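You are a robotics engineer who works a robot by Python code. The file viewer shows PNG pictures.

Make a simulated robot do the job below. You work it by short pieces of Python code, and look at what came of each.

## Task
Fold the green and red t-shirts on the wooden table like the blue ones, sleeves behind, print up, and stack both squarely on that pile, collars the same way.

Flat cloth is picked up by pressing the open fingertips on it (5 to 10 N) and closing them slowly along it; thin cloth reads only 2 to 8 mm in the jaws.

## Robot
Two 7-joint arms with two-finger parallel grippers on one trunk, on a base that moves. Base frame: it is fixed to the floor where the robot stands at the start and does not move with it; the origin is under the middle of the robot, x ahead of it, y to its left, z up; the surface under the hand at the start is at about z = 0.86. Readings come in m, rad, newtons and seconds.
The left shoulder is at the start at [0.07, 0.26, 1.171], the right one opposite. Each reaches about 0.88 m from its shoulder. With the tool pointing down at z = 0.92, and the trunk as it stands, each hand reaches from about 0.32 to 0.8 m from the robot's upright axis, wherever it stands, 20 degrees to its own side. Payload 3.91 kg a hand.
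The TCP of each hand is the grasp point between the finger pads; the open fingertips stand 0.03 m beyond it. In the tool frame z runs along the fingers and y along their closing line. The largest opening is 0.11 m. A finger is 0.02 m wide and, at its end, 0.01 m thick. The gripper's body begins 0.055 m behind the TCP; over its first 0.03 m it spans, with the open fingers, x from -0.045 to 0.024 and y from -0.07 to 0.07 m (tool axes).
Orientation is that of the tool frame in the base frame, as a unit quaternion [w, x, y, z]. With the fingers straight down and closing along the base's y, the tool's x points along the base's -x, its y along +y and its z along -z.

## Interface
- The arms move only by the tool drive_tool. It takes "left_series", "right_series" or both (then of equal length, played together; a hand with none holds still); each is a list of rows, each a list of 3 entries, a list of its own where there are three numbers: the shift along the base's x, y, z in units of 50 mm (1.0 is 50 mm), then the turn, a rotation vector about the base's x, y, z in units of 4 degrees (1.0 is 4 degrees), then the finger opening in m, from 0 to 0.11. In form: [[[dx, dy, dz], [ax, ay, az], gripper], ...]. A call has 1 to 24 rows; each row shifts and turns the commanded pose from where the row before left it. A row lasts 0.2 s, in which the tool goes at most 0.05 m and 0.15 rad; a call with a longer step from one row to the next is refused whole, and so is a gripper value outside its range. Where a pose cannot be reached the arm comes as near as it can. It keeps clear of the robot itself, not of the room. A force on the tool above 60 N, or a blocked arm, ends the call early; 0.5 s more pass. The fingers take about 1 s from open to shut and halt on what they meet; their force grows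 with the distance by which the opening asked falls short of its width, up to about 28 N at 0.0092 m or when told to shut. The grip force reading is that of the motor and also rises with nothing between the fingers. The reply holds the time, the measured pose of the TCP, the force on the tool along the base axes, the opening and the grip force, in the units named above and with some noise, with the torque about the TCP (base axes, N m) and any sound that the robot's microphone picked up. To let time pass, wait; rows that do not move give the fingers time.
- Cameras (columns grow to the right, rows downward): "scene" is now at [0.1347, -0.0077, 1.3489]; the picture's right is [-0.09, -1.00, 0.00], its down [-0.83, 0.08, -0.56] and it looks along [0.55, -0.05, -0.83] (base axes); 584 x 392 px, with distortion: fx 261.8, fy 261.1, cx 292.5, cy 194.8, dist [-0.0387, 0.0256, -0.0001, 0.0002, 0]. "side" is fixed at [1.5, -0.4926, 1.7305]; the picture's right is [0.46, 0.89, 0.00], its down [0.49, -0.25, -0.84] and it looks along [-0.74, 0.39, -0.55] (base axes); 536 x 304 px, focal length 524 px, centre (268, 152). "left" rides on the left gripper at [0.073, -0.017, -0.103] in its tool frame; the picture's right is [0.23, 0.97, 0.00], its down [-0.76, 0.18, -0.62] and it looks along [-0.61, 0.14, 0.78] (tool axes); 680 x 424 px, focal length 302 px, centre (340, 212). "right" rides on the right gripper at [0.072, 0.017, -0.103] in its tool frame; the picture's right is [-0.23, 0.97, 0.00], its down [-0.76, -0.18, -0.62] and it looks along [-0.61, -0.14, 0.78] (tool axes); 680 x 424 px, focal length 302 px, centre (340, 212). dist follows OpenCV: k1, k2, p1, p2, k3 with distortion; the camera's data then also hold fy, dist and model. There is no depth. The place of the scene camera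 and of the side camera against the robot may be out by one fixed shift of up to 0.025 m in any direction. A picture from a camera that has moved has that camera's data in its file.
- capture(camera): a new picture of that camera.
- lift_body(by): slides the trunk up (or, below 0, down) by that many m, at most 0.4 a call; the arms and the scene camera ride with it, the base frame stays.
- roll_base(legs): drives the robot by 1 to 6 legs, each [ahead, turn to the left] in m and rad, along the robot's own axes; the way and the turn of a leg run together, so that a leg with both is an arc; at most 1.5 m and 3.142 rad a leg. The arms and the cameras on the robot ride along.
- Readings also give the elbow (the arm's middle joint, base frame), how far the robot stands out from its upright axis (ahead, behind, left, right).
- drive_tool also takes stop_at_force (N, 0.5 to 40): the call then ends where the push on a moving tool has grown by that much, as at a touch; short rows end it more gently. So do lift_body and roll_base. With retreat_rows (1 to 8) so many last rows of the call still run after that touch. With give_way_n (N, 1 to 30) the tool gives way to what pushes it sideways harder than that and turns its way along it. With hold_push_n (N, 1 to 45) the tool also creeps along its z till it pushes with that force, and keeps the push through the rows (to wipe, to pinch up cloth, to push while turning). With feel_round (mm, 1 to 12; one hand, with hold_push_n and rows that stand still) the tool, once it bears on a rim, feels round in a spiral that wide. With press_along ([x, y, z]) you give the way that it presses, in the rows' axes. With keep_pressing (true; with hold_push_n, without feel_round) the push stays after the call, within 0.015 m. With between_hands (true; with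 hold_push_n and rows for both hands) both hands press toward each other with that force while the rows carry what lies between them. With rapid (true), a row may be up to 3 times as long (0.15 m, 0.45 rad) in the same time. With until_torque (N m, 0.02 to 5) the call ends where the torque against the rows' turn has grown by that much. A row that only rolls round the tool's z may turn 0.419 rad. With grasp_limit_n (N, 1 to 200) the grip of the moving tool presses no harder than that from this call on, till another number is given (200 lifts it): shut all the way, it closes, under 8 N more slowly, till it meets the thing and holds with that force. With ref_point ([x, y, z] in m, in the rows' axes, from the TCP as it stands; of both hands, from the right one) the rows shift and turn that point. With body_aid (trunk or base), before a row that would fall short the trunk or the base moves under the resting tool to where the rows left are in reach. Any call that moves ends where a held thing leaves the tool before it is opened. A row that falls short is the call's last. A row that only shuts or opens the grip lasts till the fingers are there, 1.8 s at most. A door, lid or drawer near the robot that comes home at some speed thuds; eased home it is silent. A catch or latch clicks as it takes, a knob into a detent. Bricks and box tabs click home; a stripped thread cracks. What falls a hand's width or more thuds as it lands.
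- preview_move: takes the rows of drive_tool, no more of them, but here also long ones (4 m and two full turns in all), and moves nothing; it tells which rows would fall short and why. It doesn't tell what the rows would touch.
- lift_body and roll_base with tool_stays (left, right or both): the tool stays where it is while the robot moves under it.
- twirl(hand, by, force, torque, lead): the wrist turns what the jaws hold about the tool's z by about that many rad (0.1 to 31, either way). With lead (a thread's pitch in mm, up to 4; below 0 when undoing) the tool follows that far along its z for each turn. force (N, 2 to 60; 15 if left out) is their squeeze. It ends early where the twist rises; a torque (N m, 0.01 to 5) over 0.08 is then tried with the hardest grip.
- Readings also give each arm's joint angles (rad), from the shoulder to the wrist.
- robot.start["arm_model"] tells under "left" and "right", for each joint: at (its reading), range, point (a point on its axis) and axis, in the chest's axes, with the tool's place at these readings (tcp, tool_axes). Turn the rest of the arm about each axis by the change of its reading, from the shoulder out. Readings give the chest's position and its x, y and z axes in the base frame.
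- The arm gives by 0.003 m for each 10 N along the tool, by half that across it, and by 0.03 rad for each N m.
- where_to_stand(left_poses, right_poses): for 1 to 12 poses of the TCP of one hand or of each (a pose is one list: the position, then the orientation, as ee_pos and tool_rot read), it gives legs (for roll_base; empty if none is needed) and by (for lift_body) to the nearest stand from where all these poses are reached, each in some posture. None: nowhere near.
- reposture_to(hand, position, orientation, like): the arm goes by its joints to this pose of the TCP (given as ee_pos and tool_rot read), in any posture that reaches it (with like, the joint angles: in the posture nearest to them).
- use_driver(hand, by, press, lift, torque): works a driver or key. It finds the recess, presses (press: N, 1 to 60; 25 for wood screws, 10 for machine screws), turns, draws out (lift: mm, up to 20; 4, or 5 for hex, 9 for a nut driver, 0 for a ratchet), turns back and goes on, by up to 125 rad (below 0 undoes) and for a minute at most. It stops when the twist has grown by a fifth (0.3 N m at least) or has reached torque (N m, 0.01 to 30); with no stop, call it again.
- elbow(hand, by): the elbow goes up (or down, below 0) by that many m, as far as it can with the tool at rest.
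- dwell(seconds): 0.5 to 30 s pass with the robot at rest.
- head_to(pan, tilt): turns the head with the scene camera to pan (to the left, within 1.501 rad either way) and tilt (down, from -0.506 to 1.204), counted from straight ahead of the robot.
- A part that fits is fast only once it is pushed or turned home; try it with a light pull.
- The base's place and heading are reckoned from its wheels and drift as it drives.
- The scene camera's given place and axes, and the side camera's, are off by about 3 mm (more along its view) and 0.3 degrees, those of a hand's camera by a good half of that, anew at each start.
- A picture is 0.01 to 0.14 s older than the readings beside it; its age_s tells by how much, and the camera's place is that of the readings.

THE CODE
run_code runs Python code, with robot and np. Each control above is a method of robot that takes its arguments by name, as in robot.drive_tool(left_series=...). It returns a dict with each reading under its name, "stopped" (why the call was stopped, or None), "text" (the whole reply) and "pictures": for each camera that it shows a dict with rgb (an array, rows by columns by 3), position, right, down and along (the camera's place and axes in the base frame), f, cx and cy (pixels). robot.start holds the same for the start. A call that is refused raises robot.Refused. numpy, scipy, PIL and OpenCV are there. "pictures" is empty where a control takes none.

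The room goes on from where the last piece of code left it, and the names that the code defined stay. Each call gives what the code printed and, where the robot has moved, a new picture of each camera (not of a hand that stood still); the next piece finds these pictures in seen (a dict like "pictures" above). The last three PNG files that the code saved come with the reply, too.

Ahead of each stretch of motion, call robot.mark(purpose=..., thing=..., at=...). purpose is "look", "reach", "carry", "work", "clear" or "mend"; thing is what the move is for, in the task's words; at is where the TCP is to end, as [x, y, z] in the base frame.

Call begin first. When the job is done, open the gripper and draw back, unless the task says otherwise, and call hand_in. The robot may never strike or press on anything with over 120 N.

Request:
begin()

```text
The code runs in /workdir/runs/start0.
clock: 0.0
left_ee_pos: [0.4286, 0.466, 1.1261]
left_tool_rot: [0.0, 0.0, 1.0, 0.001]
left_contact_force: [0.0, 0.0, 0.0]
left_ft_torque: [0.0, 0.0, 0.0]
left_grip_width: 0.11
left_gripper_force: 0.0
left_joint angles: [-0.325, 2.356, 0.36, 1.902, -1.213, 0.658, 2.302]
left_elbow: [0.185, 0.52, 1.423]
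right_ee_pos: [0.4563, -0.0194, 1.184]
right_tool_rot: [0.0, 0.0, 1.0, 0.0]
right_contact_force: [0.0, 0.0, 0.0]
right_ft_torque: [0.0, 0.0, 0.0]
right_grip_width: 0.11
right_gripper_force: 0.0
right_joint angles: [2.7, -0.087, -2.365, 1.707, -0.469, 1.004, -2.796]
right_elbow: [0.25, -0.205, 1.501]
trunk travel left (down, up): [-0.681, 0.259]
robot x, y, heading: [0.002, 0.0005, 0.001]
stands out: [0.51, 0.28, 0.6, 0.32]
chest position: [0.0002, 0.0002, 1.1711]
chest axes: [[1.0, 0.0, -0.0001], [0.0, 1.0, -0.0002], [0.0001, 0.0002, 1.0]]
head pan, tilt: [-0.094, 0.979]
at 0 s; pictures: scene, right, left, side
```

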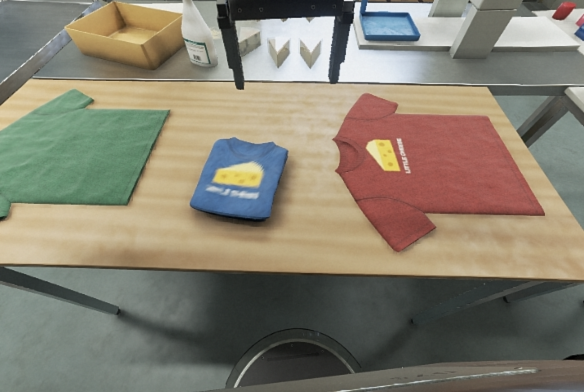

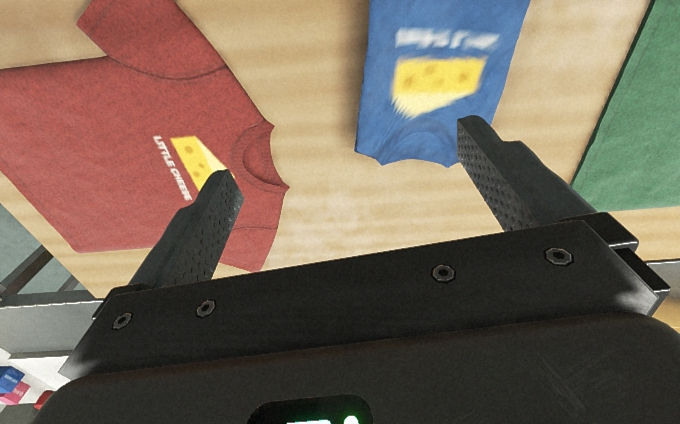

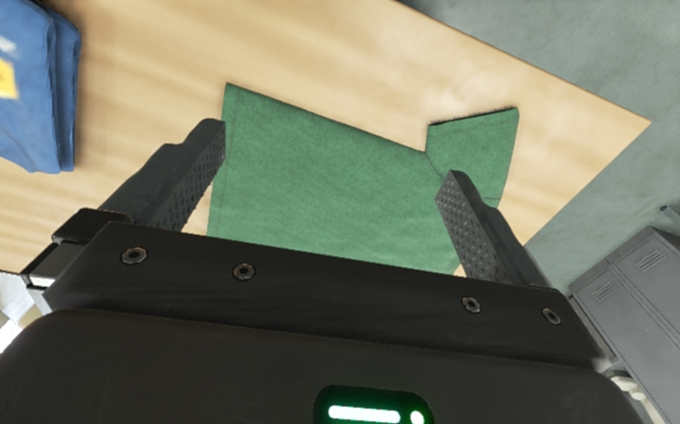

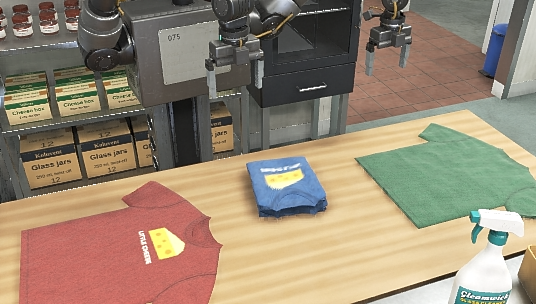

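```python
import cv2, json, os
from PIL import Image
print(robot.start.keys())
P=robot.start['pictures']
for k,v in P.items():
    print(k,{a:(b if a!='rgb' else b.shape) for a,b in v.items()})
print(robot.start['arm_model'])
print([m for m in dir(robot) if not m.startswith('_')])
def proj(c,X):
    X=np.asarray(X,float); d=X-np.array(c['position'])
    x=d@np.array(c['right']); y=d@np.array(c['down']); z=d@np.array(c['along'])
    z=np.where(z<1e-3,1e-3,z)
    x=x/z;y=y/z
    if c.get('dist') is not None:
        k1,k2,p1,p2,k3=c['dist']; r2=x*x+y*y
        r2=np.minimum(r2,4)
        s=1+k1*r2+k2*r2**2+k3*r2**3
        x,y=x*s+2*p1*x*y+p2*(r2+2*x*x), y*s+p1*(r2+2*y*y)+2*p2*x*y
    return np.stack([c['f']*x+c['cx'],c.get('fy',c['f'])*y+c['cy']],-1)
def ray(c,u,v):
    if c.get('dist') is not None:
        K=np.array([[c['f'],0,c['cx']],[0,c.get('fy',c['f']),c['cy']],[0,0,1]])
        x,y=cv2.undistortPoints(np.array([[[u,v]]],float),K,np.array(c['dist'],float))[0,0]
    else:
        x=(u-c['cx'])/c['f'];y=(v-c['cy'])/c['f']
    d=x*np.array(c['right'])+y*np.array(c['down'])+np.array(c['along'])
    return np.array(c['position']),d/np.linalg.norm(d)
def hit(c,u,v,z=0.86):
    o,d=ray(c,u,v); return o+d*(z-o[2])/d[2]
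def top(c,name=None,xr=(0.15,0.95),yr=(-0.9,1.1),z=0.86,s=700,grid=0.1):
    H=int((xr[1]-xr[0])*s);W=int((yr[1]-yr[0])*s)
    xs=xr[1]-np.arange(H)/s; ys=yr[1]-np.arange(W)/s
    Y,X=np.meshgrid(ys,xs)
    uv=proj(c,np.stack([X,Y,np.full_like(X,z)],-1)).astype(np.float32)
    im=cv2.remap(np.ascontiguousarray(c['rgb']),uv[...,0],uv[...,1],cv2.INTER_CUBIC)
    if grid:
        ov=im.copy()
        for x in np.arange(np.ceil(xr[0]/grid-1e-6)*grid,xr[1],grid):
            r=int(round((xr[1]-x)*s)); cv2.line(ov,(0,r),(W,r),(255,255,255),1)
        for y in np.arange(np.ceil(yr[0]/grid-1e-6)*grid,yr[1],grid):
            q=int(round((yr[1]-y)*s)); cv2.line(ov,(q,0),(q,H),(255,255,255),1)
        im=cv2.addWeighted(ov,0.35,im,0.65,0)
        for x in np.arange(np.ceil(xr[0]/grid-1e-6)*grid,xr[1],grid):
            r=int(round((xr[1]-x)*s)); cv2.putText(im,'%.2f'%x,(2,r-2),0,0.4,(0,0,255),1)
        for y in np.arange(np.ceil(yr[0]/grid-1e-6)*grid,yr[1],grid):
            q=int(round((yr[1]-y)*s)); cv2.putText(im,'%.2f'%y,(q+2,12),0,0.4,(0,0,255),1)
    if name: Image.fromarray(im).save(name)
    return im
top(P['scene'],'a.png');top(P['side'],'b.png')
a=top(P['right']);b=top(P['left']);Image.fromarray(np.vstack([a,b])).save('c.png')
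```

```text
dict_keys(['stopped', 'text', 'clock', 'left_ee_pos', 'left_tool_rot', 'left_contact_force', 'left_ft_torque', 'left_grip_width', 'left_gripper_force', 'left_joint angles', 'left_elbow', 'right_ee_pos', 'right_tool_rot', 'right_contact_force', 'right_ft_torque', 'right_grip_width', 'right_gripper_force', 'right_joint angles', 'right_elbow', 'trunk travel left (down, up)', 'robot x, y, heading', 'stands out', 'chest position', 'chest axes', 'head pan, tilt', 'pictures', 'arm_model'])
scene {'position': array([ 0.1347, -0.0077,  1.3489]), 'right': array([-9.380e-02, -9.956e-01,  2.000e-04]), 'down': array([-0.8268,  0.0778, -0.5571]), 'along': array([ 0.5546, -0.0524, -0.8304]), 'f': 261.8, 'cx': 292.5, 'cy': 194.8, 'fy': 261.1, 'dist': array([-0.0387,  0.0256, -0.0001,  0.0002,  0.    ]), 'model': 'radial', 'age_s': 0.033, 'rgb': (392, 584, 3)}
right {'position': array([ 0.3845, -0.0019,  1.2872]), 'right': array([ 0.2267,  0.974 , -0.0016]), 'down': array([ 0.7612, -0.1761,  0.6242]), 'along': array([ 0.6076, -0.1428, -0.7813]), 'f': 302.2, 'cx': 340.0, 'cy': 212.0, 'age_s': 0.019, 'rgb': (424, 680, 3)}
left {'position': array([0.3561, 0.4496, 1.2289]), 'right': array([-0.2269,  0.9739, -0.0011]), 'down': array([0.7604, 0.1778, 0.6247]), 'along': array([ 0.6085,  0.1409, -0.781 ]), 'f': 302.2, 'cx': 340.0, 'cy': 212.0, 'age_s': 0.031, 'rgb': (424, 680, 3)}
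side {'position': array([ 1.5   , -0.4926,  1.7305]), 'right': array([0.4617, 0.8871, 0.    ]), 'down': array([ 0.4874, -0.2537, -0.8355]), 'along': array([-0.7411,  0.3857, -0.5495]), 'f': 524.5, 'cx': 268.0, 'cy': 152.0, 'age_s': 0.086, 'rgb': (304, 536, 3)}
{'left': {'at': [-0.32393, 2.35567, 0.36041, 1.90328, -1.21335, 0.65851, 2.30209], 'range': [[-1.15192, 2.96706], [-0.40143, 2.56563], [-2.56563, 2.56563], [0.03491, 2.51327], [-1.46608, 1.46608], [-2.00713, 2.00713], [-3.00197, 3.00197]], 'point': [[0.0698, 0.1876, 0.0001], [0.0698, 0.2599, 0.0001], [0.0954, 0.3402, 0.0762], [0.1849, 0.5198, 0.2518], [0.3963, 0.4298, 0.2066], [0.428, 0.4652, 0.1454], [0.4281, 0.4653, 0.0904]], 'axis': [[0.0, -1.0, -0.0002], [0.948, 0.0001, -0.3182], [-0.2249, -0.7073, -0.6702], [0.1236, 0.6615, -0.7396], [-0.528, -0.5872, -0.6135], [-0.7438, 0.6684, 0.0004], [-0.001, -0.0017, 1.0]], 'slides': [False, False, False, False, False, False, False], 'tcp': [0.4282, 0.4655, -0.0446], 'tool_axes': [[-1.0, 0.0008, -0.001], [0.0008, 1.0, 0.0017], [0.001, 0.0017, -1.0]]}, 'right': {'at': [2.7002, -0.08744, -2.36422, 1.70711, -0.46932, 1.00391, -2.79637], 'range': [[-1.15192, 2.96706], [-0.40143, 2.56563], [-2.56563, 2.56563], [0.03491, 2.51327], [-1.46608, 1.46608], [-2.00713, 2.00713], [-3.00197, 3.00197]], 'point': [[0.0698, -0.188, 0.0], [0.0698, -0.2604, 0.0], [0.1181, -0.2505, 0.1023], [0.25, -0.2057, 0.3297], [0.3944, -0.0422, 0.2448], [0.4559, -0.02, 0.2032], [0.4559, -0.02, 0.1482]], 'axis': [[0.0, -1.0, -0.0002], [0.9042, 0.0001, -0.4271], [0.4254, 0.0872, 0.9008], [-0.6608, 0.71, 0.2434], [0.5055, 0.1813, 0.8436], [-0.3385, 0.941, 0.0006], [-0.0001, 0.0005, -1.0]], 'slides': [False, False, False, False, False, False, False], 'tcp': [0.4559, -0.0199, 0.0132], 'tool_axes': [[-1.0, -0.0001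, 0.0001], [-0.0001, 1.0, 0.0005], [-0.0001, 0.0005, -1.0]]}}
['Refused', 'start']
at 0 s; pictures: a.png, b.png, c.png
```

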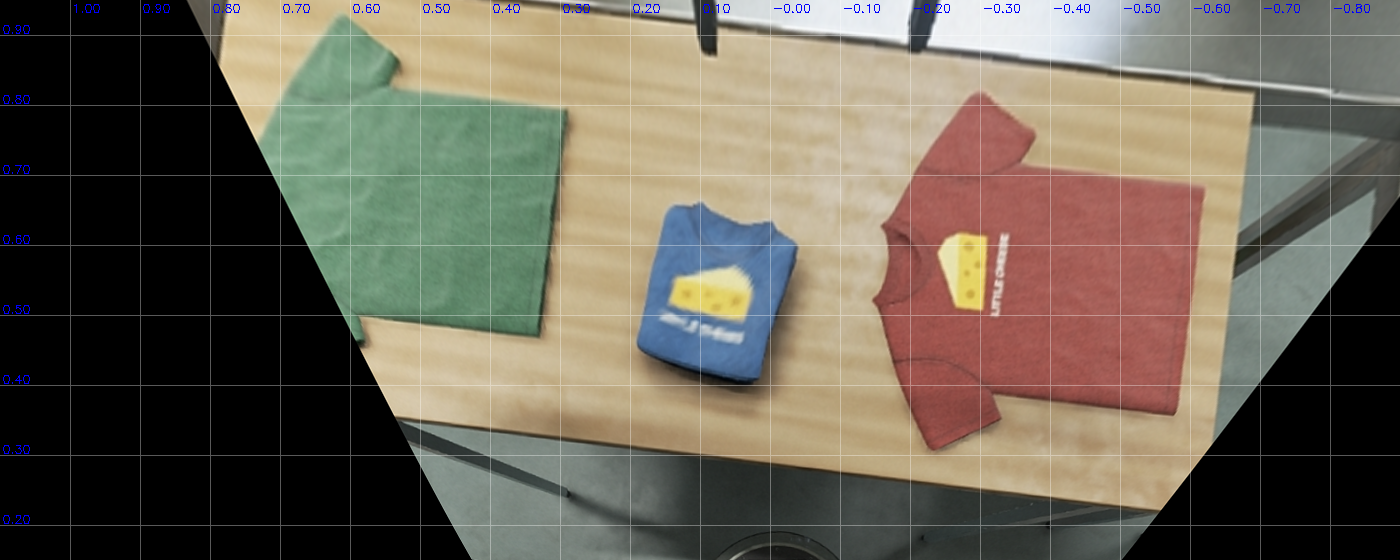

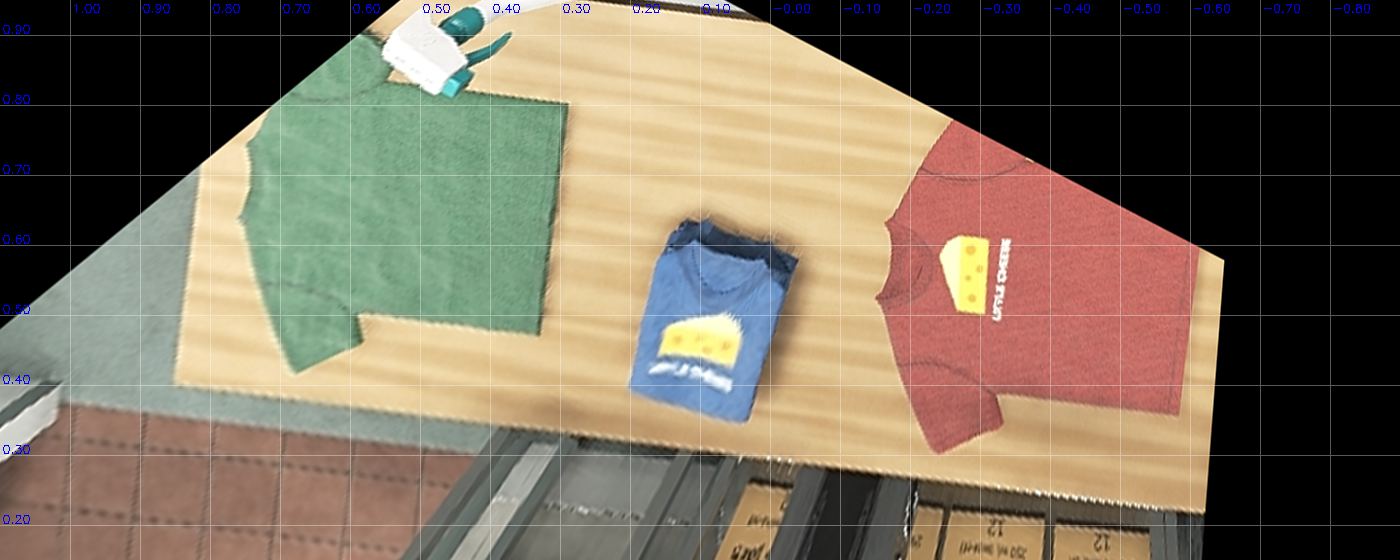

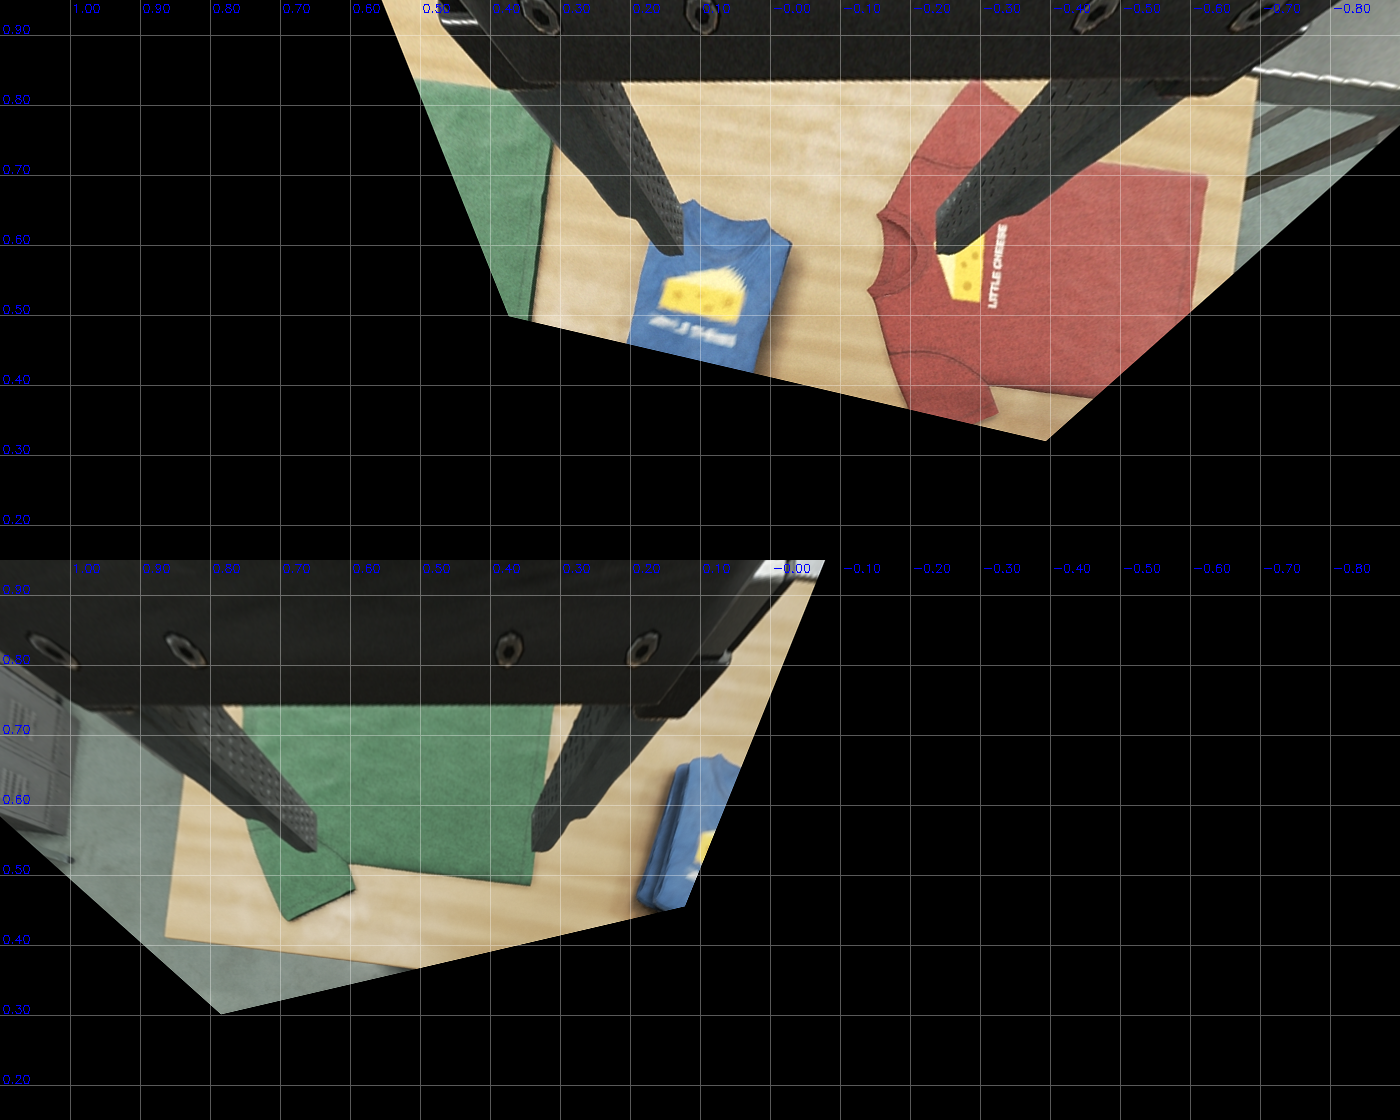

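```python
def crop(c,box,k=5):
    return Image.fromarray(c['rgb']).crop(box).resize(((box[2]-box[0])*k,(box[3]-box[1])*k),Image.BICUBIC)
def avg(cam,n=6):
    rs=[robot.capture(camera=cam)['pictures'][cam] for i in range(n)]
    c=dict(rs[-1]); c['rgb']=np.mean([r['rgb'].astype(float) for r in rs],0).round().astype(np.uint8); return c
S0={k:avg(k) for k in ['scene','side','left','right']}
a=crop(S0['side'],(230,145,345,230),8);a.save('a.png')
a=crop(S0['scene'],(175,125,305,235),7);a.save('b.png')
a=crop(S0['left'],(0,0,120,190),4);b=crop(S0['right'],(340,0,540,190),4)
Image.fromarray(np.hstack([a,b])).save('c.png')
```

```text
at 0 s; pictures: a.png, b.png, c.png
```

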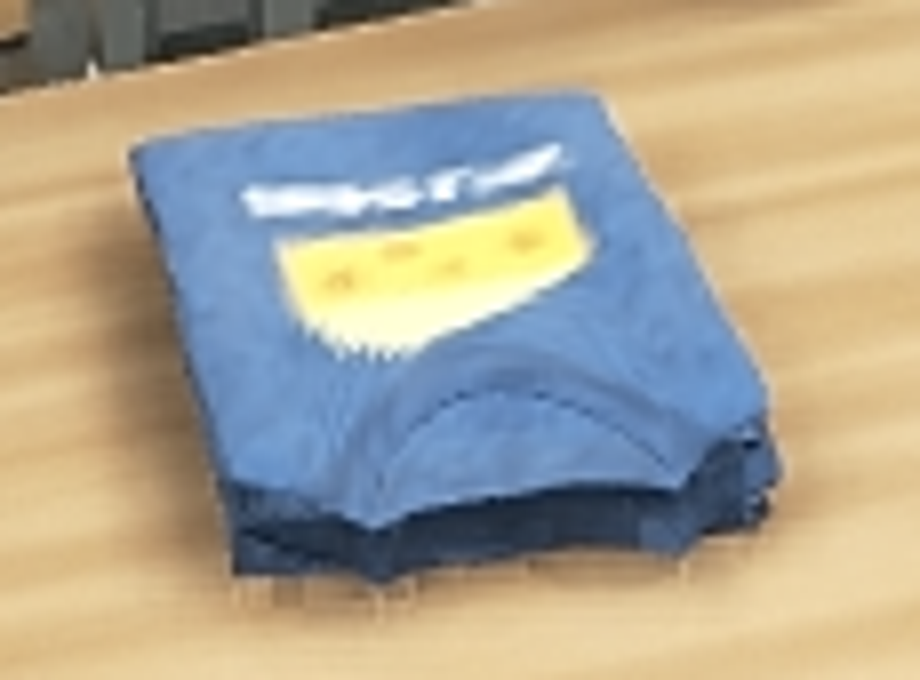

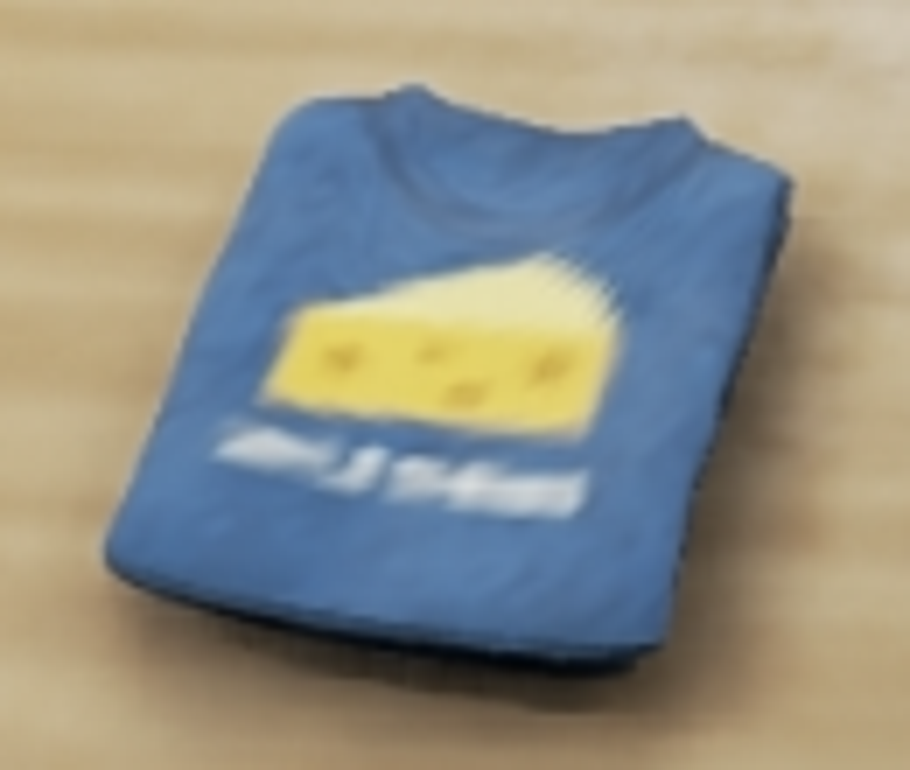

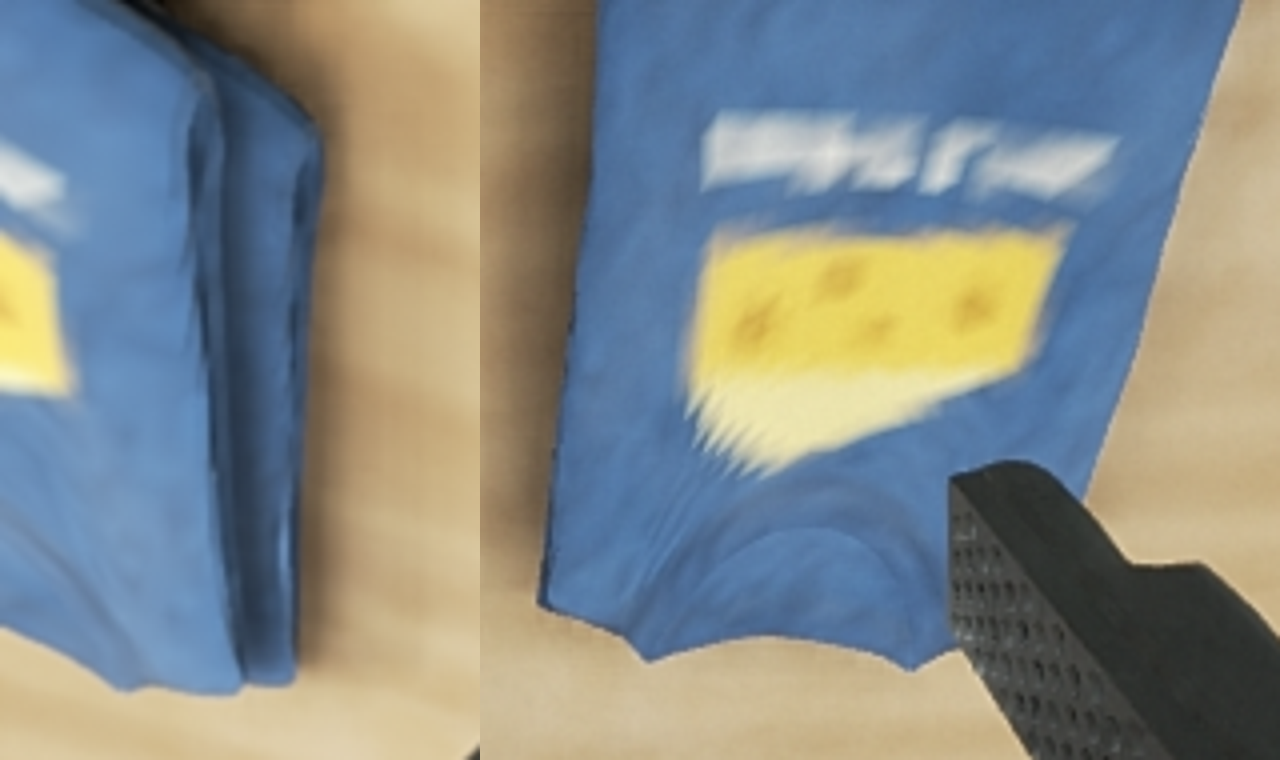

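```python
def gridcrop(c,box,k=4,step=20):
    im=np.array(crop(c,box,k)); 
    for u in range((box[0]//step+1)*step,box[2],step):
        q=int((u+0.5-box[0])*k); cv2.line(im,(q,0),(q,8),(255,0,0),1); cv2.putText(im,str(u),(q-10,20),0,0.4,(255,0,0),1)
    for v in range((box[1]//step+1)*step,box[3],step):
        q=int((v+0.5-box[1])*k); cv2.line(im,(0,q),(8,q),(255,0,0),1); cv2.putText(im,str(v),(10,q+4),0,0.4,(255,0,0),1)
    return im
def masks(rgb):
    h=cv2.cvtColor(np.ascontiguousarray(rgb),cv2.COLOR_RGB2HSV).astype(int)
    H,S,V=h[...,0],h[...,1],h[...,2]
    return dict(green=(H>45)&(H<85)&(S>60)&(V>50),red=((H<8)|(H>170))&(S>80)&(V>60),blue=(H>98)&(H<120)&(S>70)&(V>30))
def poly(c,col,eps=2.0):
    m=masks(c['rgb'])[col].astype(np.uint8)
    m=cv2.morphologyEx(m,cv2.MORPH_CLOSE,np.ones((3,3),np.uint8))
    cs,_=cv2.findContours(m,cv2.RETR_EXTERNAL,cv2.CHAIN_APPROX_NONE)
    if not cs: return np.zeros((0,2))
    k=max(cs,key=cv2.contourArea)
    return cv2.approxPolyDP(k,eps,True)[:,0]
for cam in S0:
    for col in ['green','red','blue']:
        p=poly(S0[cam],col)
        print(cam,col,[(tuple(int(t) for t in q),tuple(float(t) for t in hit(S0[cam],*q)[:2].round(3))) for q in p])
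```

```text
scene green [((168, 111), (0.788, 0.294)), ((99, 112), (0.804, 0.495)), ((84, 116), (0.789, 0.532)), ((82, 108), (0.827, 0.551)), ((91, 99), (0.869, 0.539)), ((74, 108), (0.829, 0.574)), ((64, 108), (0.832, 0.603)), ((65, 102), (0.861, 0.611)), ((76, 101), (0.863, 0.581)), ((82, 97), (0.882, 0.57)), ((81, 93), (0.903, 0.58)), ((69, 97), (0.885, 0.609)), ((69, 93), (0.906, 0.617)), ((62, 99), (0.877, 0.626)), ((58, 108), (0.833, 0.621)), ((45, 111), (0.822, 0.652)), ((76, 109), (0.824, 0.567)), ((75, 114), (0.801, 0.561)), ((64, 116), (0.795, 0.589)), ((59, 124), (0.76, 0.589)), ((32, 137), (0.713, 0.639)), ((9, 138), (0.713, 0.695)), ((0, 144), (0.692, 0.706)), ((0, 154), (0.655, 0.688)), ((6, 154), (0.654, 0.673)), ((0, 162), (0.627, 0.674)), ((8, 166), (0.611, 0.648)), ((7, 169), (0.602, 0.646)), ((0, 171), (0.596, 0.658)), ((0, 216), (0.465, 0.592)), ((4, 217), (0.462, 0.583)), ((10, 203), (0.498, 0.589)), ((16, 200), (0.505, 0.58)), ((125, 204), (0.471, 0.334))]
scene red [((333, 139), (0.628, -0.161)), ((341, 154), (0.573, -0.172)), ((336, 171), (0.52, -0.149)), ((342, 176), (0.504, -0.16)), ((366, 216), (0.392, -0.19)), ((395, 250), (0.311, -0.228)), ((404, 248), (0.313, -0.248)), ((434, 227), (0.352, -0.326)), ((426, 217), (0.377, -0.318)), ((426, 212), (0.389, -0.323)), ((543, 214), (0.36, -0.575)), ((486, 116), (0.681, -0.617)), ((396, 114), (0.712, -0.36)), ((395, 103), (0.761, -0.373)), ((366, 93), (0.817, -0.299)), ((351, 108), (0.749, -0.237))]
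scene blue [((217, 141), (0.649, 0.143)), ((204, 167), (0.563, 0.168)), ((191, 205), (0.455, 0.187)), ((217, 214), (0.427, 0.128)), ((264, 219), (0.405, 0.027)), ((269, 215), (0.414, 0.016)), ((286, 150), (0.6, -0.035)), ((273, 143), (0.628, -0.003)), ((255, 145), (0.625, 0.043)), ((235, 138), (0.656, 0.096))]
side green [((357, 160), (0.485, 0.332)), ((364, 162), (0.503, 0.344)), ((363, 166), (0.519, 0.329)), ((367, 171), (0.545, 0.324)), ((370, 168), (0.536, 0.341)), ((375, 172), (0.559, 0.341)), ((374, 175), (0.57, 0.33)), ((370, 174), (0.561, 0.323)), ((418, 227), (0.798, 0.292)), ((467, 213), (0.814, 0.44)), ((470, 214), (0.821, 0.444)), ((471, 221), (0.842, 0.426)), ((471, 210), (0.81, 0.458)), ((499, 205), (0.829, 0.538)), ((510, 209), (0.854, 0.551)), ((515, 207), (0.854, 0.569)), ((524, 212), (0.879, 0.573)), ((522, 215), (0.885, 0.559)), ((527, 213), (0.886, 0.577)), ((528, 216), (0.895, 0.569)), ((535, 217), (0.906, 0.582)), ((535, 201), (0.861, 0.636)), ((532, 200), (0.855, 0.632)), ((535, 197), (0.849, 0.65)), ((535, 184), (0.809, 0.699)), ((515, 177), (0.761, 0.676)), ((515, 168), (0.73, 0.712)), ((522, 173), (0.756, 0.71)), ((525, 171), (0.753, 0.725)), ((497, 159), (0.672, 0.702)), ((490, 163), (0.678, 0.668)), ((484, 162), (0.666, 0.656)), ((484, 157), (0.647, 0.676)), ((498, 152), (0.647, 0.735)), ((490, 147), (0.615, 0.735)), ((486, 148), (0.614, 0.72)), ((490, 149), (0.624, 0.726)), ((489, 152), (0.634, 0.711)), ((463, 150), (0.59, 0.649)), ((461, 144), (0.562, 0.669)), ((452, 141), (0.536, 0.656)), ((451, 144), (0.547, 0.641)), ((414, 147), (0.508, 0.528))]
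side red [((221, 245), (0.631, -0.167)), ((212, 238), (0.599, -0.176)), ((208, 230), (0.568, -0.174)), ((208, 217), (0.522, -0.156)), ((180, 196), (0.407, -0.19)), ((151, 181), (0.306, -0.239)), ((122, 198), (0.344, -0.33)), ((128, 204), (0.377, -0.322)), ((125, 209), (0.393, -0.335)), ((22, 231), (0.36, -0.581)), ((19, 303), (0.597, -0.612)), ((207, 303), (0.779, -0.262))]
side blue [((304, 158), (0.404, 0.198)), ((247, 164), (0.354, 0.035)), ((260, 215), (0.576, -0.035)), ((315, 212), (0.631, 0.096)), ((324, 208), (0.628, 0.125)), ((324, 192), (0.571, 0.162))]
left green [((226, 86), (0.49, 0.343)), ((222, 121), (0.534, 0.338)), ((225, 123), (0.536, 0.342)), ((226, 159), (0.588, 0.343)), ((213, 177), (0.622, 0.325)), ((208, 236), (0.744, 0.313)), ((217, 235), (0.738, 0.328)), ((218, 238), (0.745, 0.329)), ((419, 270), (0.744, 0.689)), ((424, 268), (0.737, 0.696)), ((425, 271), (0.744, 0.701)), ((426, 268), (0.736, 0.7)), ((445, 270), (0.733, 0.736)), ((458, 263), (0.71, 0.75)), ((433, 200), (0.589, 0.648)), ((446, 172), (0.539, 0.646)), ((462, 171), (0.532, 0.667)), ((479, 190), (0.556, 0.707)), ((487, 205), (0.579, 0.733)), ((494, 205), (0.576, 0.743)), ((504, 179), (0.531, 0.732)), ((518, 115), (0.443, 0.697)), ((515, 108), (0.436, 0.688)), ((430, 125), (0.48, 0.595)), ((426, 150), (0.513, 0.604)), ((420, 152), (0.518, 0.598)), ((229, 84), (0.487, 0.346))]
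left red []
left blue [((0, 0), (0.456, 0.123)), ((0, 35), (0.491, 0.109)), ((16, 44), (0.497, 0.122)), ((14, 56), (0.51, 0.114)), ((0, 50), (0.507, 0.102)), ((0, 56), (0.514, 0.099)), ((14, 63), (0.518, 0.111)), ((20, 91), (0.551, 0.105)), ((18, 101), (0.565, 0.098)), ((0, 99), (0.567, 0.078)), ((0, 155), (0.652, 0.043)), ((29, 170), (0.67, 0.072)), ((70, 170), (0.656, 0.129)), ((73, 156), (0.631, 0.14)), ((79, 35), (0.472, 0.191)), ((62, 17), (0.458, 0.178)), ((32, 0), (0.449, 0.154))]
right green [((679, 0), (0.499, 0.374)), ((654, 0), (0.493, 0.345)), ((571, 183), (0.743, 0.312)), ((599, 209), (0.815, 0.374)), ((612, 205), (0.81, 0.394)), ((630, 207), (0.822, 0.426)), ((659, 201), (0.819, 0.471)), ((679, 201), (0.827, 0.505)), ((679, 176), (0.769, 0.482)), ((673, 176), (0.767, 0.472)), ((679, 171), (0.758, 0.477))]
right red [((0, 70), (0.382, -0.462)), ((0, 170), (0.506, -0.601)), ((75, 250), (0.692, -0.623)), ((83, 252), (0.7, -0.611)), ((153, 247), (0.72, -0.464)), ((176, 212), (0.65, -0.369)), ((193, 203), (0.638, -0.329)), ((198, 195), (0.625, -0.311)), ((168, 140), (0.521, -0.303)), ((174, 135), (0.516, -0.29)), ((195, 134), (0.522, -0.258)), ((228, 167), (0.585, -0.235)), ((228, 170), (0.59, -0.238)), ((234, 173), (0.598, -0.231)), ((234, 181), (0.612, -0.238)), ((244, 197), (0.646, -0.235)), ((218, 260), (0.784, -0.355)), ((245, 268), (0.82, -0.311)), ((252, 273), (0.838, -0.303)), ((258, 272), (0.838, -0.289)), ((271, 245), (0.767, -0.232)), ((282, 196), (0.659, -0.17)), ((287, 188), (0.645, -0.156)), ((277, 175), (0.617, -0.163)), ((270, 158), (0.585, -0.163)), ((268, 139), (0.554, -0.154)), ((272, 125), (0.535, -0.14)), ((263, 119), (0.523, -0.15)), ((219, 55), (0.431, -0.173)), ((173, 0), (0.366, -0.197)), ((91, 0), (0.345, -0.29)), ((77, 25), (0.362, -0.325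)), ((107, 54), (0.398, -0.311)), ((106, 57), (0.401, -0.315))]
right blue [((529, 0), (0.46, 0.205)), ((370, 0), (0.418, 0.025)), ((368, 46), (0.464, 0.015)), ((355, 150), (0.602, -0.029)), ((375, 157), (0.621, -0.001)), ((382, 164), (0.636, 0.008)), ((408, 157), (0.633, 0.05)), ((437, 161), (0.65, 0.094)), ((446, 166), (0.663, 0.108)), ((457, 161), (0.657, 0.125)), ((456, 122), (0.591, 0.123)), ((466, 116), (0.585, 0.137)), ((475, 115), (0.587, 0.15)), ((487, 124), (0.604, 0.168)), ((490, 123), (0.604, 0.172))]
at 0 s; pictures: none, as the robot has not moved
```

```python
from scipy.optimize import least_squares
from scipy.spatial.transform import Rotation as Rot
obs={
'g_hem_n':dict(scene=(126.5,204.5),left=(226.5,83.5),side=(355,158.3)),
'g_cuff_top':dict(left=(517.5,107),side=(432.5,122.5)),
'g_cuff_low':dict(left=(428,124.5),side=(417.5,135.5),scene=(5,218)),
'r_col_n':dict(scene=(334.5,171),side=(209.5,216.5),right=(273,125)),
'r_col_f':dict(scene=(332.5,139),side=(222,245),right=(289,187.5)),
'r_hem_f':dict(scene=(487,115.5),right=(76,252)),
'r_cuff_low':dict(scene=(436,227),side=(121,198.5),right=(76,25)),
'r_pit':dict(scene=(424.5,212.5),side=(130,207),right=(109,56)),
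'b_col_L':dict(scene=(175+415/7-.5,125+85/7-.5),side=(230+690/8-.5,145+487/8-.5),right=(340+(915-480)/4-.5,670/4-.5),left=(125/4-.5,692/4-.5)),
'b_col_R':dict(scene=(175+685/7-.5,125+118/7-.5),side=(230+372/8-.5,145+528/8-.5),right=(340+(648-480)/4-.5,662/4-.5)),
'b_sh_R':dict(scene=(175+792/7-.5,125+178/7-.5),side=(230+222/8-.5,145+478/8-.5),right=(340+(542-480)/4-.5,603/4-.5)),
'b_sh_L':dict(scene=(175+290/7-.5,125+103/7-.5),side=(230+768/8-.5,145+410/8-.5),left=(235/4-.5,690/4-.5)),
'b_bot_L':dict(scene=(175+108/7-.5,125+555/7-.5),side=(230+597/8-.5,145+93/8-.5),left=(205/4-.5,85/4-.5)),
'b_bot_R':dict(scene=(175+662/7-.5,125+642/7-.5),side=(230+130/8-.5,145+150/8-.5)),
'b_ch_L':dict(scene=(175+262/7-.5,125+402/7-.5),side=(230+562/8-.5,145+186/8-.5),right=(340+(1070-480)/4-.5,228/4-.5)),
'b_ch_R':dict(scene=(175+585/7-.5,125+437/7-.5),side=(230+275/8-.5,145+243/8-.5),right=(340+(712-480)/4-.5,232/4-.5)),
}
names=list(obs)
def adj(c,dp,dr):
    c=dict(c);R=Rot.from_rotvec(dr).as_matrix();c['position']=np.array(c['position'])+dp
    for k in ['right','down','along']: c[k]=R@np.array(c[k])
    return c
cams=['scene','side','left','right']
def unpack(p):
    sh=p[:3];zt=p[3];e=p[4:28].reshape(4,6);X=p[28:].reshape(-1,3)
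    C={k:adj(S0[k],e[i,:3]+(sh if i<2 else 0),e[i,3:]) for i,k in enumerate(cams)}
    return sh,zt,e,X,C
def res(p):
    sh,zt,e,X,C=unpack(p);r=[]
    for n,x in zip(names,X):
        for k,uv in obs[n].items(): r+=list((proj(C[k],x)-uv)/1.0)
        if n[0]!='b': r.append((x[2]-zt)/0.001)
    r+=list(sh/0.02);r.append((zt-0.863)/0.006)
    for i in range(4):
        s=1 if i<2 else .6
        r+=list(e[i,:3]/(0.003*s))+list(e[i,3:]/(0.005*s))
    return np.array(r)
X0=[hit(S0[list(obs[n])[0]],*list(obs[n].values())[0]) for n in names]
sol=least_squares(res,np.r_[0,0,0,.86,np.zeros(24),np.ravel(X0)],loss='soft_l1')
sh,zt,e,X,C=unpack(sol.x);print(sh,zt,e.round(4),sol.cost)
for n,x in zip(names,X): print(n,x.round(4),{k:(proj(C[k],x)-uv).round(1).tolist() for k,uv in obs[n].items()})
CAL={k:(e[i,:3]+(sh if i<2 else 0),e[i,3:]) for i,k in enumerate(cams)}
```

```text
[0.01087663 0.0136009  0.0049172 ] 0.8620476249492652 [[ 0.0002 -0.      0.0004 -0.0022 -0.001  -0.0065]
 [-0.      0.0003 -0.0002 -0.0015 -0.0021  0.0004]
 [-0.0008  0.0002  0.0008  0.0002  0.0007  0.0008]
 [ 0.0007 -0.0003 -0.0007  0.0009 -0.0005 -0.0007]] 8.13180529539912
g_hem_n [0.4857 0.344  0.8617] {'scene': [-0.4, 0.1], 'left': [-0.2, 0.2], 'side': [-0.3, -0.4]}
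g_cuff_top [0.4328 0.69   0.862 ] {'left': [0.1, 0.2], 'side': [-0.7, 0.1]}
g_cuff_low [0.4773 0.5925 0.8623] {'left': [0.3, -0.5], 'side': [0.4, 0.5], 'scene': [0.3, -0.6]}
r_col_n [ 0.5347 -0.1379  0.862 ] {'scene': [0.5, -0.2], 'side': [0.5, -0.1], 'right': [0.0, -0.1]}
r_col_f [ 0.6443 -0.1518  0.8619] {'scene': [-0.2, -0.4], 'side': [0.1, -0.1], 'right': [-0.2, -0.1]}
r_hem_f [ 0.6954 -0.6197  0.8621] {'scene': [0.5, 0.1], 'right': [0.3, -0.0]}
r_cuff_low [ 0.3628 -0.3224  0.8625] {'scene': [0.4, 0.1], 'side': [-0.3, 1.2], 'right': [0.4, -0.3]}
r_pit [ 0.4012 -0.3089  0.8618] {'scene': [-1.1, -0.3], 'side': [-0.4, -0.4], 'right': [-0.3, 0.1]}
b_col_L [0.6476 0.1036 0.8895] {'scene': [-0.1, 0.1], 'side': [-0.9, -0.2], 'right': [0.0, 0.4], 'left': [0.2, -0.1]}
b_col_R [0.6207 0.0065 0.8896] {'scene': [0.3, 0.1], 'side': [0.1, -0.0], 'right': [0.1, 0.0]}
b_sh_R [ 0.5843 -0.0273  0.8956] {'scene': [-0.2, -0.5], 'side': [0.2, 0.1], 'right': [-0.2, -0.3]}
b_sh_L [0.6337 0.1445 0.8962] {'scene': [0.4, 0.7], 'side': [0.2, -0.3], 'left': [0.0, 0.3]}
b_bot_L [0.4541 0.19   0.8918] {'scene': [-0.4, -0.1], 'side': [0.9, 1.5], 'left': [-0.2, -0.2]}
b_bot_R [0.4058 0.0255 0.8953] {'scene': [0.1, 0.0], 'side': [0.2, -0.0]}
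b_ch_L [0.4999 0.1456 0.9001] {'scene': [-0.4, 0.2], 'side': [0.0, -0.2], 'right': [-0.2, 0.1]}
b_ch_R [0.4786 0.0452 0.896 ] {'scene': [0.2, 0.5], 'side': [0.1, -0.3], 'right': [0.1, 0.2]}
at 0 s; pictures: none, as the robot has not moved
```

```python
import time
AM=robot.start['arm_model']
def rotm(a,t):
    a=np.asarray(a,float);a=a/np.linalg.norm(a);K=np.array([[0,-a[2],a[1]],[a[2],0,-a[0]],[-a[1],a[0],0]])
    return np.eye(3)+np.sin(t)*K+(1-np.cos(t))*K@K
AMn={h:{k:np.array(v,float) for k,v in AM[h].items()} for h in AM}
def fk(h,q):
    m=AMn[h];R=np.eye(3);t=np.zeros(3);pts=[];axs=[]
    for i in range(7):
        p=m['point'][i];pts.append(R@p+t);axs.append(R@m['axis'][i])
        Ri=rotm(m['axis'][i],q[i]-m['at'][i]);t=t+R@(p-Ri@p);R=R@Ri
    return R@m['tcp']+t,R@m['tool_axes'].T,np.array(pts),np.array(axs)
for h in ['left','right']:
    p,R,pts,axs=fk(h,np.zeros(7));print(h,p.round(3),R.round(2).tolist(),pts.round(3).tolist(),axs.round(2).tolist())
def cal(c,k):
    if k=='side': return adj(c,*CAL['side'])
    if k=='scene': return adj(c,*CAL['scene'])
    return c
ZT=0.862
a=top(cal(S0['side'],'side'),'a.png',xr=(0.35,1.0),yr=(0.2,0.95),z=ZT,s=1400,grid=0.05)
a=top(cal(S0['scene'],'scene'),'b.png',xr=(0.35,1.0),yr=(0.2,0.95),z=ZT,s=1400,grid=0.05)
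a=top(cal(S0['scene'],'scene'),'c.png',xr=(0.2,0.9),yr=(-0.7,0.0),z=ZT,s=1400,grid=0.05)
```

```text
left [ 0.07   0.26  -0.878] [[-1.0, 0.0, 0.0], [0.0, 1.0, 0.0], [-0.0, 0.0, -1.0]] [[0.07, 0.188, 0.0], [0.07, 0.26, 0.0], [0.07, 0.26, -0.113], [0.101, 0.26, -0.378], [0.07, 0.26, -0.61], [0.07, 0.26, -0.688], [0.07, 0.26, -0.743]] [[0.0, -1.0, -0.0], [1.0, 0.0, 0.0], [-0.0, -0.0, 1.0], [-0.0, -1.0, -0.0], [1.0, -0.0, 0.0], [-0.0, -1.0, -0.0], [-0.0, -0.0, 1.0]]
right [ 0.07  -0.26  -0.878] [[-1.0, -0.0, 0.0], [-0.0, 1.0, 0.0], [-0.0, 0.0, -1.0]] [[0.07, -0.188, 0.0], [0.07, -0.26, -0.0], [0.07, -0.26, -0.114], [0.101, -0.26, -0.378], [0.07, -0.26, -0.61], [0.07, -0.26, -0.688], [0.07, -0.26, -0.743]] [[0.0, -1.0, -0.0], [-1.0, 0.0, -0.0], [0.0, 0.0, -1.0], [0.0, -1.0, -0.0], [-1.0, -0.0, -0.0], [0.0, -1.0, -0.0], [0.0, 0.0, -1.0]]
at 0 s; pictures: a.png, b.png, c.png
```

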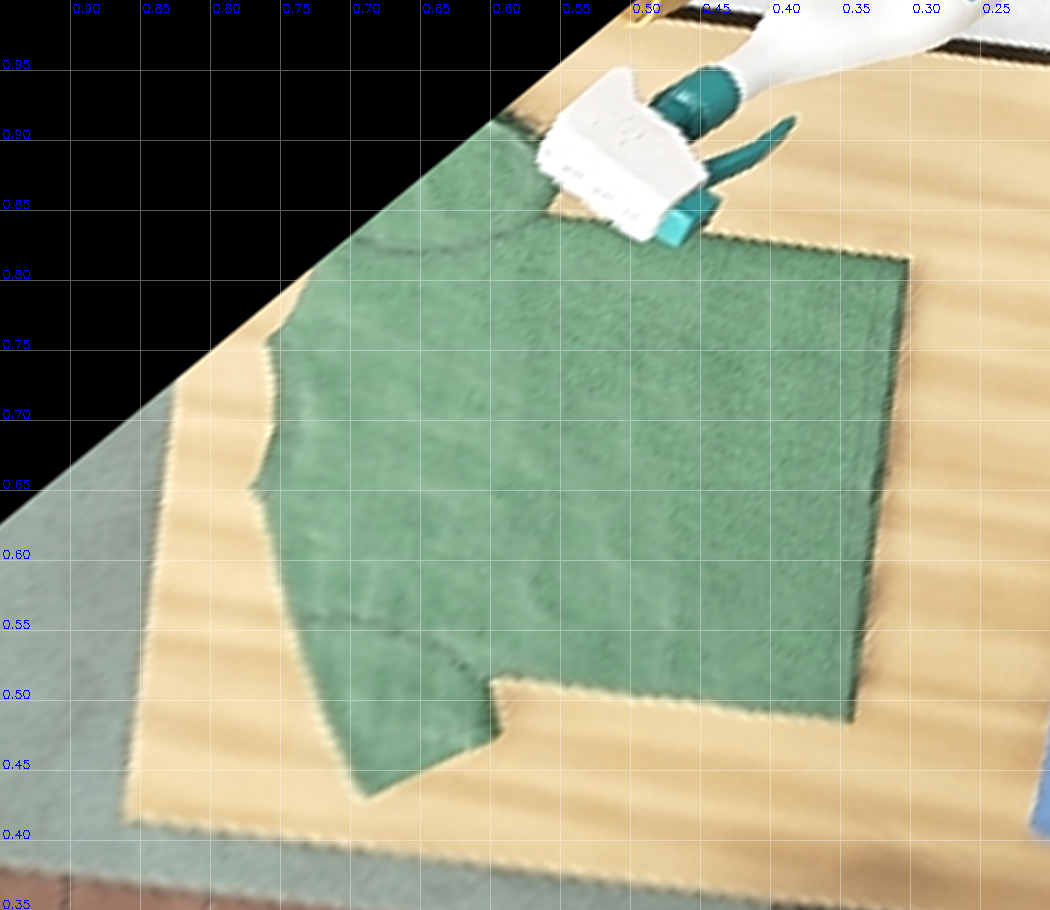

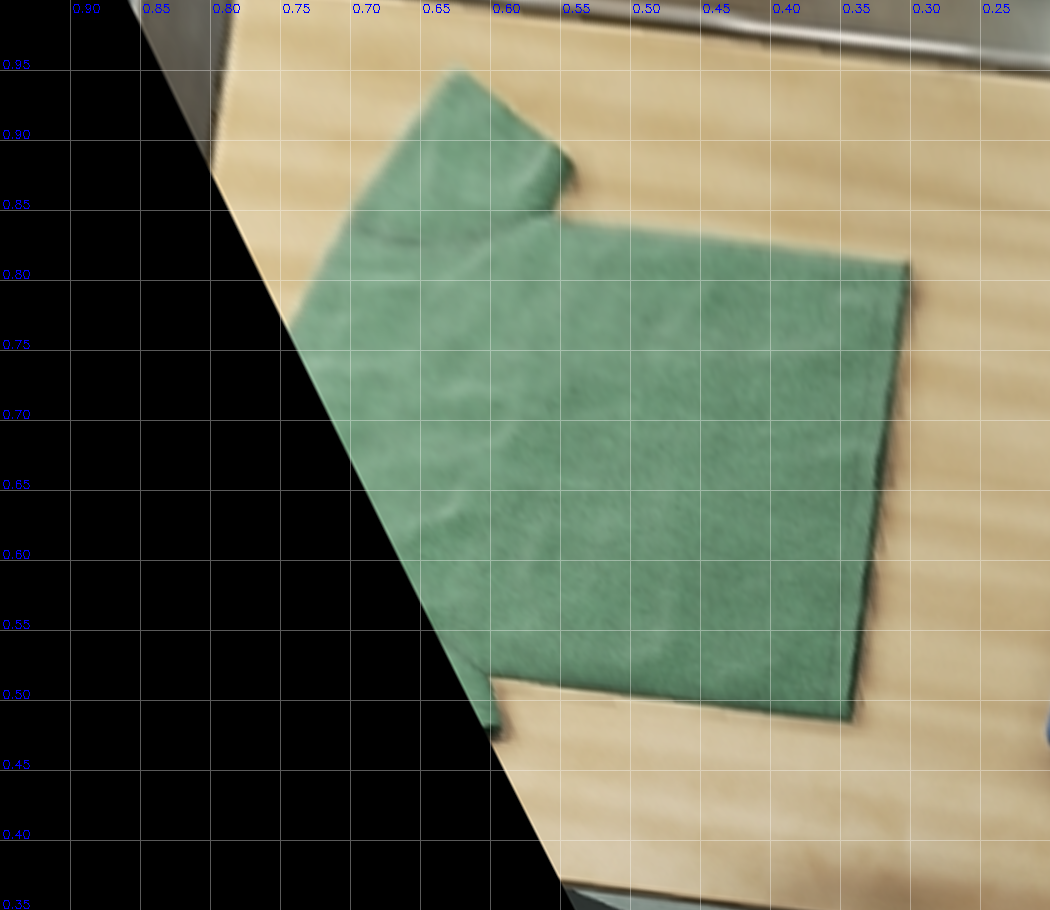

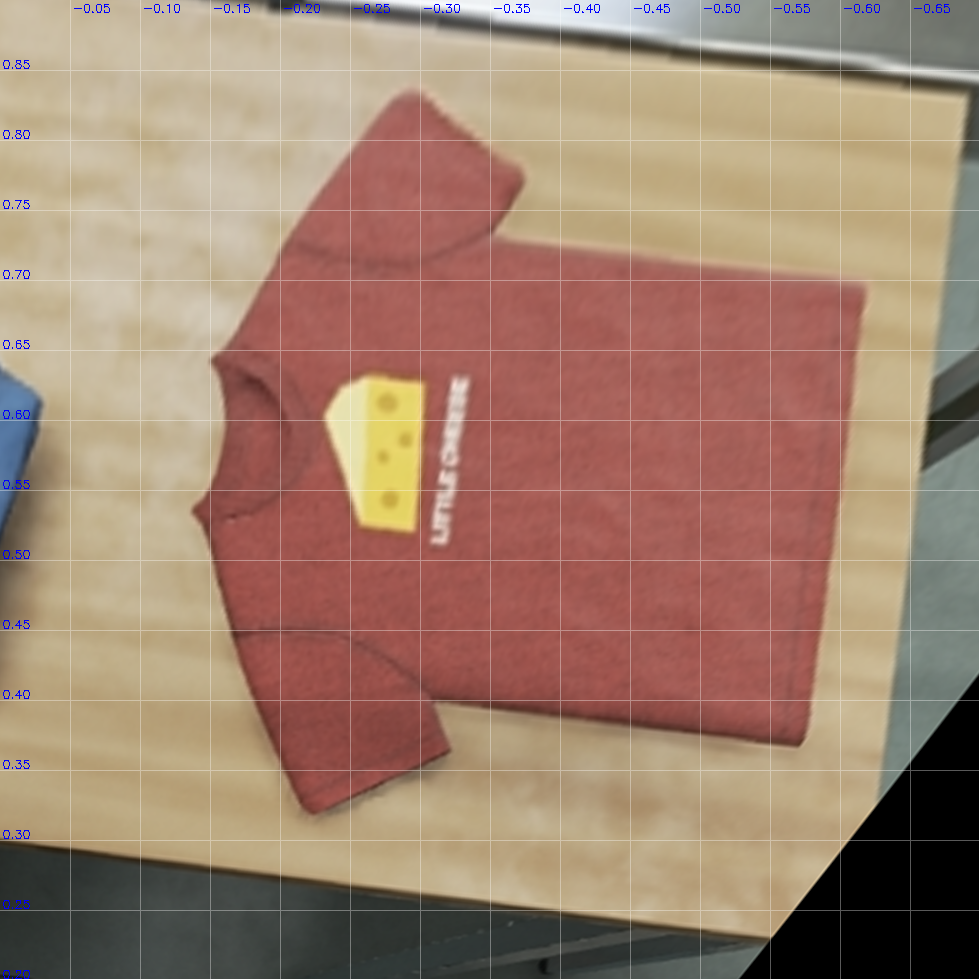

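```python
TH=np.radians(-7.4); N=np.array([np.cos(TH),np.sin(TH),0]); L=np.array([-np.sin(TH),np.cos(TH),0]); Z=np.array([0,0,1.])
def W(a,b,z): return a*N+b*L+z*Z
def AB(p): p=np.asarray(p,float); return np.array([p[...,:2]@N[:2],p[...,:2]@L[:2]]).T
R0=np.diag([-1.,1,-1])
def q2R(q): return Rot.from_quat([q[1],q[2],q[3],q[0]]).as_matrix()
def R2q(R): x,y,z,w=Rot.from_matrix(R).as_quat(); return [w,x,y,z]
def ORI(yaw=0,tilt=0,roll=0,th=None):
    # yaw (deg) about z from the table normal; tilt>0: fingers point away from the camera side
    th=TH if th is None else th
    return rotm(Z,th+np.radians(yaw))@rotm([0,1,0],-np.radians(tilt))@rotm([1,0,0],np.radians(roll))@R0
def TCP(tip,R): return np.asarray(tip)-0.03*R[:,2]
last=robot.start
def pose(h,r=None):
    r=r or last; return np.array(r[h+'_ee_pos']),q2R(r[h+'_tool_rot'])
def rows_from(p,R,wps):
    out=[]
    for (p2,R2,g) in wps:
        out.append([((p2-p)/0.05).tolist(),(Rot.from_matrix(R2@R.T).as_rotvec()/np.radians(4)).tolist(),float(g)]);p,R=p2,R2
    return out
def prev(h,wps):
    try:
        r=robot.preview_move(**{h+'_series':rows_from(*pose(h),wps)})
        return r['text']
    except robot.Refused as ex: return 'REF '+str(ex)
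# relative tests: (ahead,left,tilt)
for h,x,y,t in [('left',0.345,0.13,25),('left',0.345,0.13,0),('left',0.62,0.13,-50),('right',0.42,-0.16,25),('right',0.55,-0.16,-50),('left',0.70,0.13,0),('left',0.70,0.13,-20),('right',0.63,-0.16,-20),('left',0.42,0.13,50),('right',0.5,-0.16,50)]:
    R=ORI(0,t,th=0);print(h,x,y,t,prev(h,[(TCP([x,y,0.862],R),R,0.04)]))
```

```text
left 0.345 0.13 25 left hand would fall short: row 1 (row 1: joint 2, 4, 7 at its end (1 is at the shoulder); short by 0.245 m and 0.262 rad; the last pose is in reach with the trunk moved by 0.1 m; with body_aid the robot looks for a place from which the rows are in reach)
left 0.345 0.13 0 left hand would fall short: row 1 (row 1: joint 2, 7 at its end (1 is at the shoulder); short by 0.226 m and 0.0 rad; another posture of the arm reaches the last pose; with body_aid the robot looks for a place from which the rows are in reach)
left 0.62 0.13 -50 left hand would fall short: row 1 (row 1: joint 2, 5 at its end (1 is at the shoulder); short by 0.312 m and 0.576 rad; no clear posture reaches the last pose from here; it does with the base 0.1 m ahead and 0.0 to the left and the trunk moved by -0.15; with body_aid the robot looks for a place from which the rows are in reach)
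right 0.42 -0.16 25 every row is in reach
right 0.55 -0.16 -50 right hand would fall short: row 1 (row 1: joint 3, 7 at its end (1 is at the shoulder); short by 0.208 m and 0.506 rad; no clear posture reaches the last pose from here; it does with the base 0.1 m ahead and 0.0 to the left and the trunk moved by -0.15; it does with the tool turned by [0.122, -0.192, -0.14] rad about the base axes; with body_aid the robot looks for a place from which the rows are in reach)
left 0.7 0.13 0 left hand would fall short: row 1 (row 1: joint 1, 2 at its end (1 is at the shoulder); short by 0.241 m and 0.0 rad; another posture of the arm reaches the last pose; with body_aid the robot looks for a place from which the rows are in reach)
left 0.7 0.13 -20 left hand would fall short: row 1 (row 1: joint 2, 5 at its end (1 is at the shoulder); short by 0.295 m and 0.209 rad; no clear posture reaches the last pose from here; it does with the base 0.2 m ahead and 0.0 to the left; it does with the tool turned by [0.0, -0.524, 0.0] rad about the base axes; with body_aid the robot looks for a place from which the rows are in reach)
right 0.63 -0.16 -20 right hand would fall short: row 1 (row 1: joint 3, 7 at its end (1 is at the shoulder); short by 0.218 m and 0.209 rad; another posture of the arm reaches the last pose; with body_aid the robot looks for a place from which the rows are in reach)
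left 0.42 0.13 50 left hand would fall short: row 1 (row 1: joint 2, 4, 7 at its end (1 is at the shoulder); short by 0.241 m and 0.506 rad; another posture of the arm reaches the last pose; with body_aid the robot looks for a place from which the rows are in reach)
right 0.5 -0.16 50 right hand would fall short: row 1 (row 1: joint 3, 5 at its end (1 is at the shoulder); short by 0.006 m and 0.017 rad; another posture of the arm reaches the last pose; with body_aid the robot looks for a place from which the rows are in reach)
at 0 s; pictures: scene, side
```

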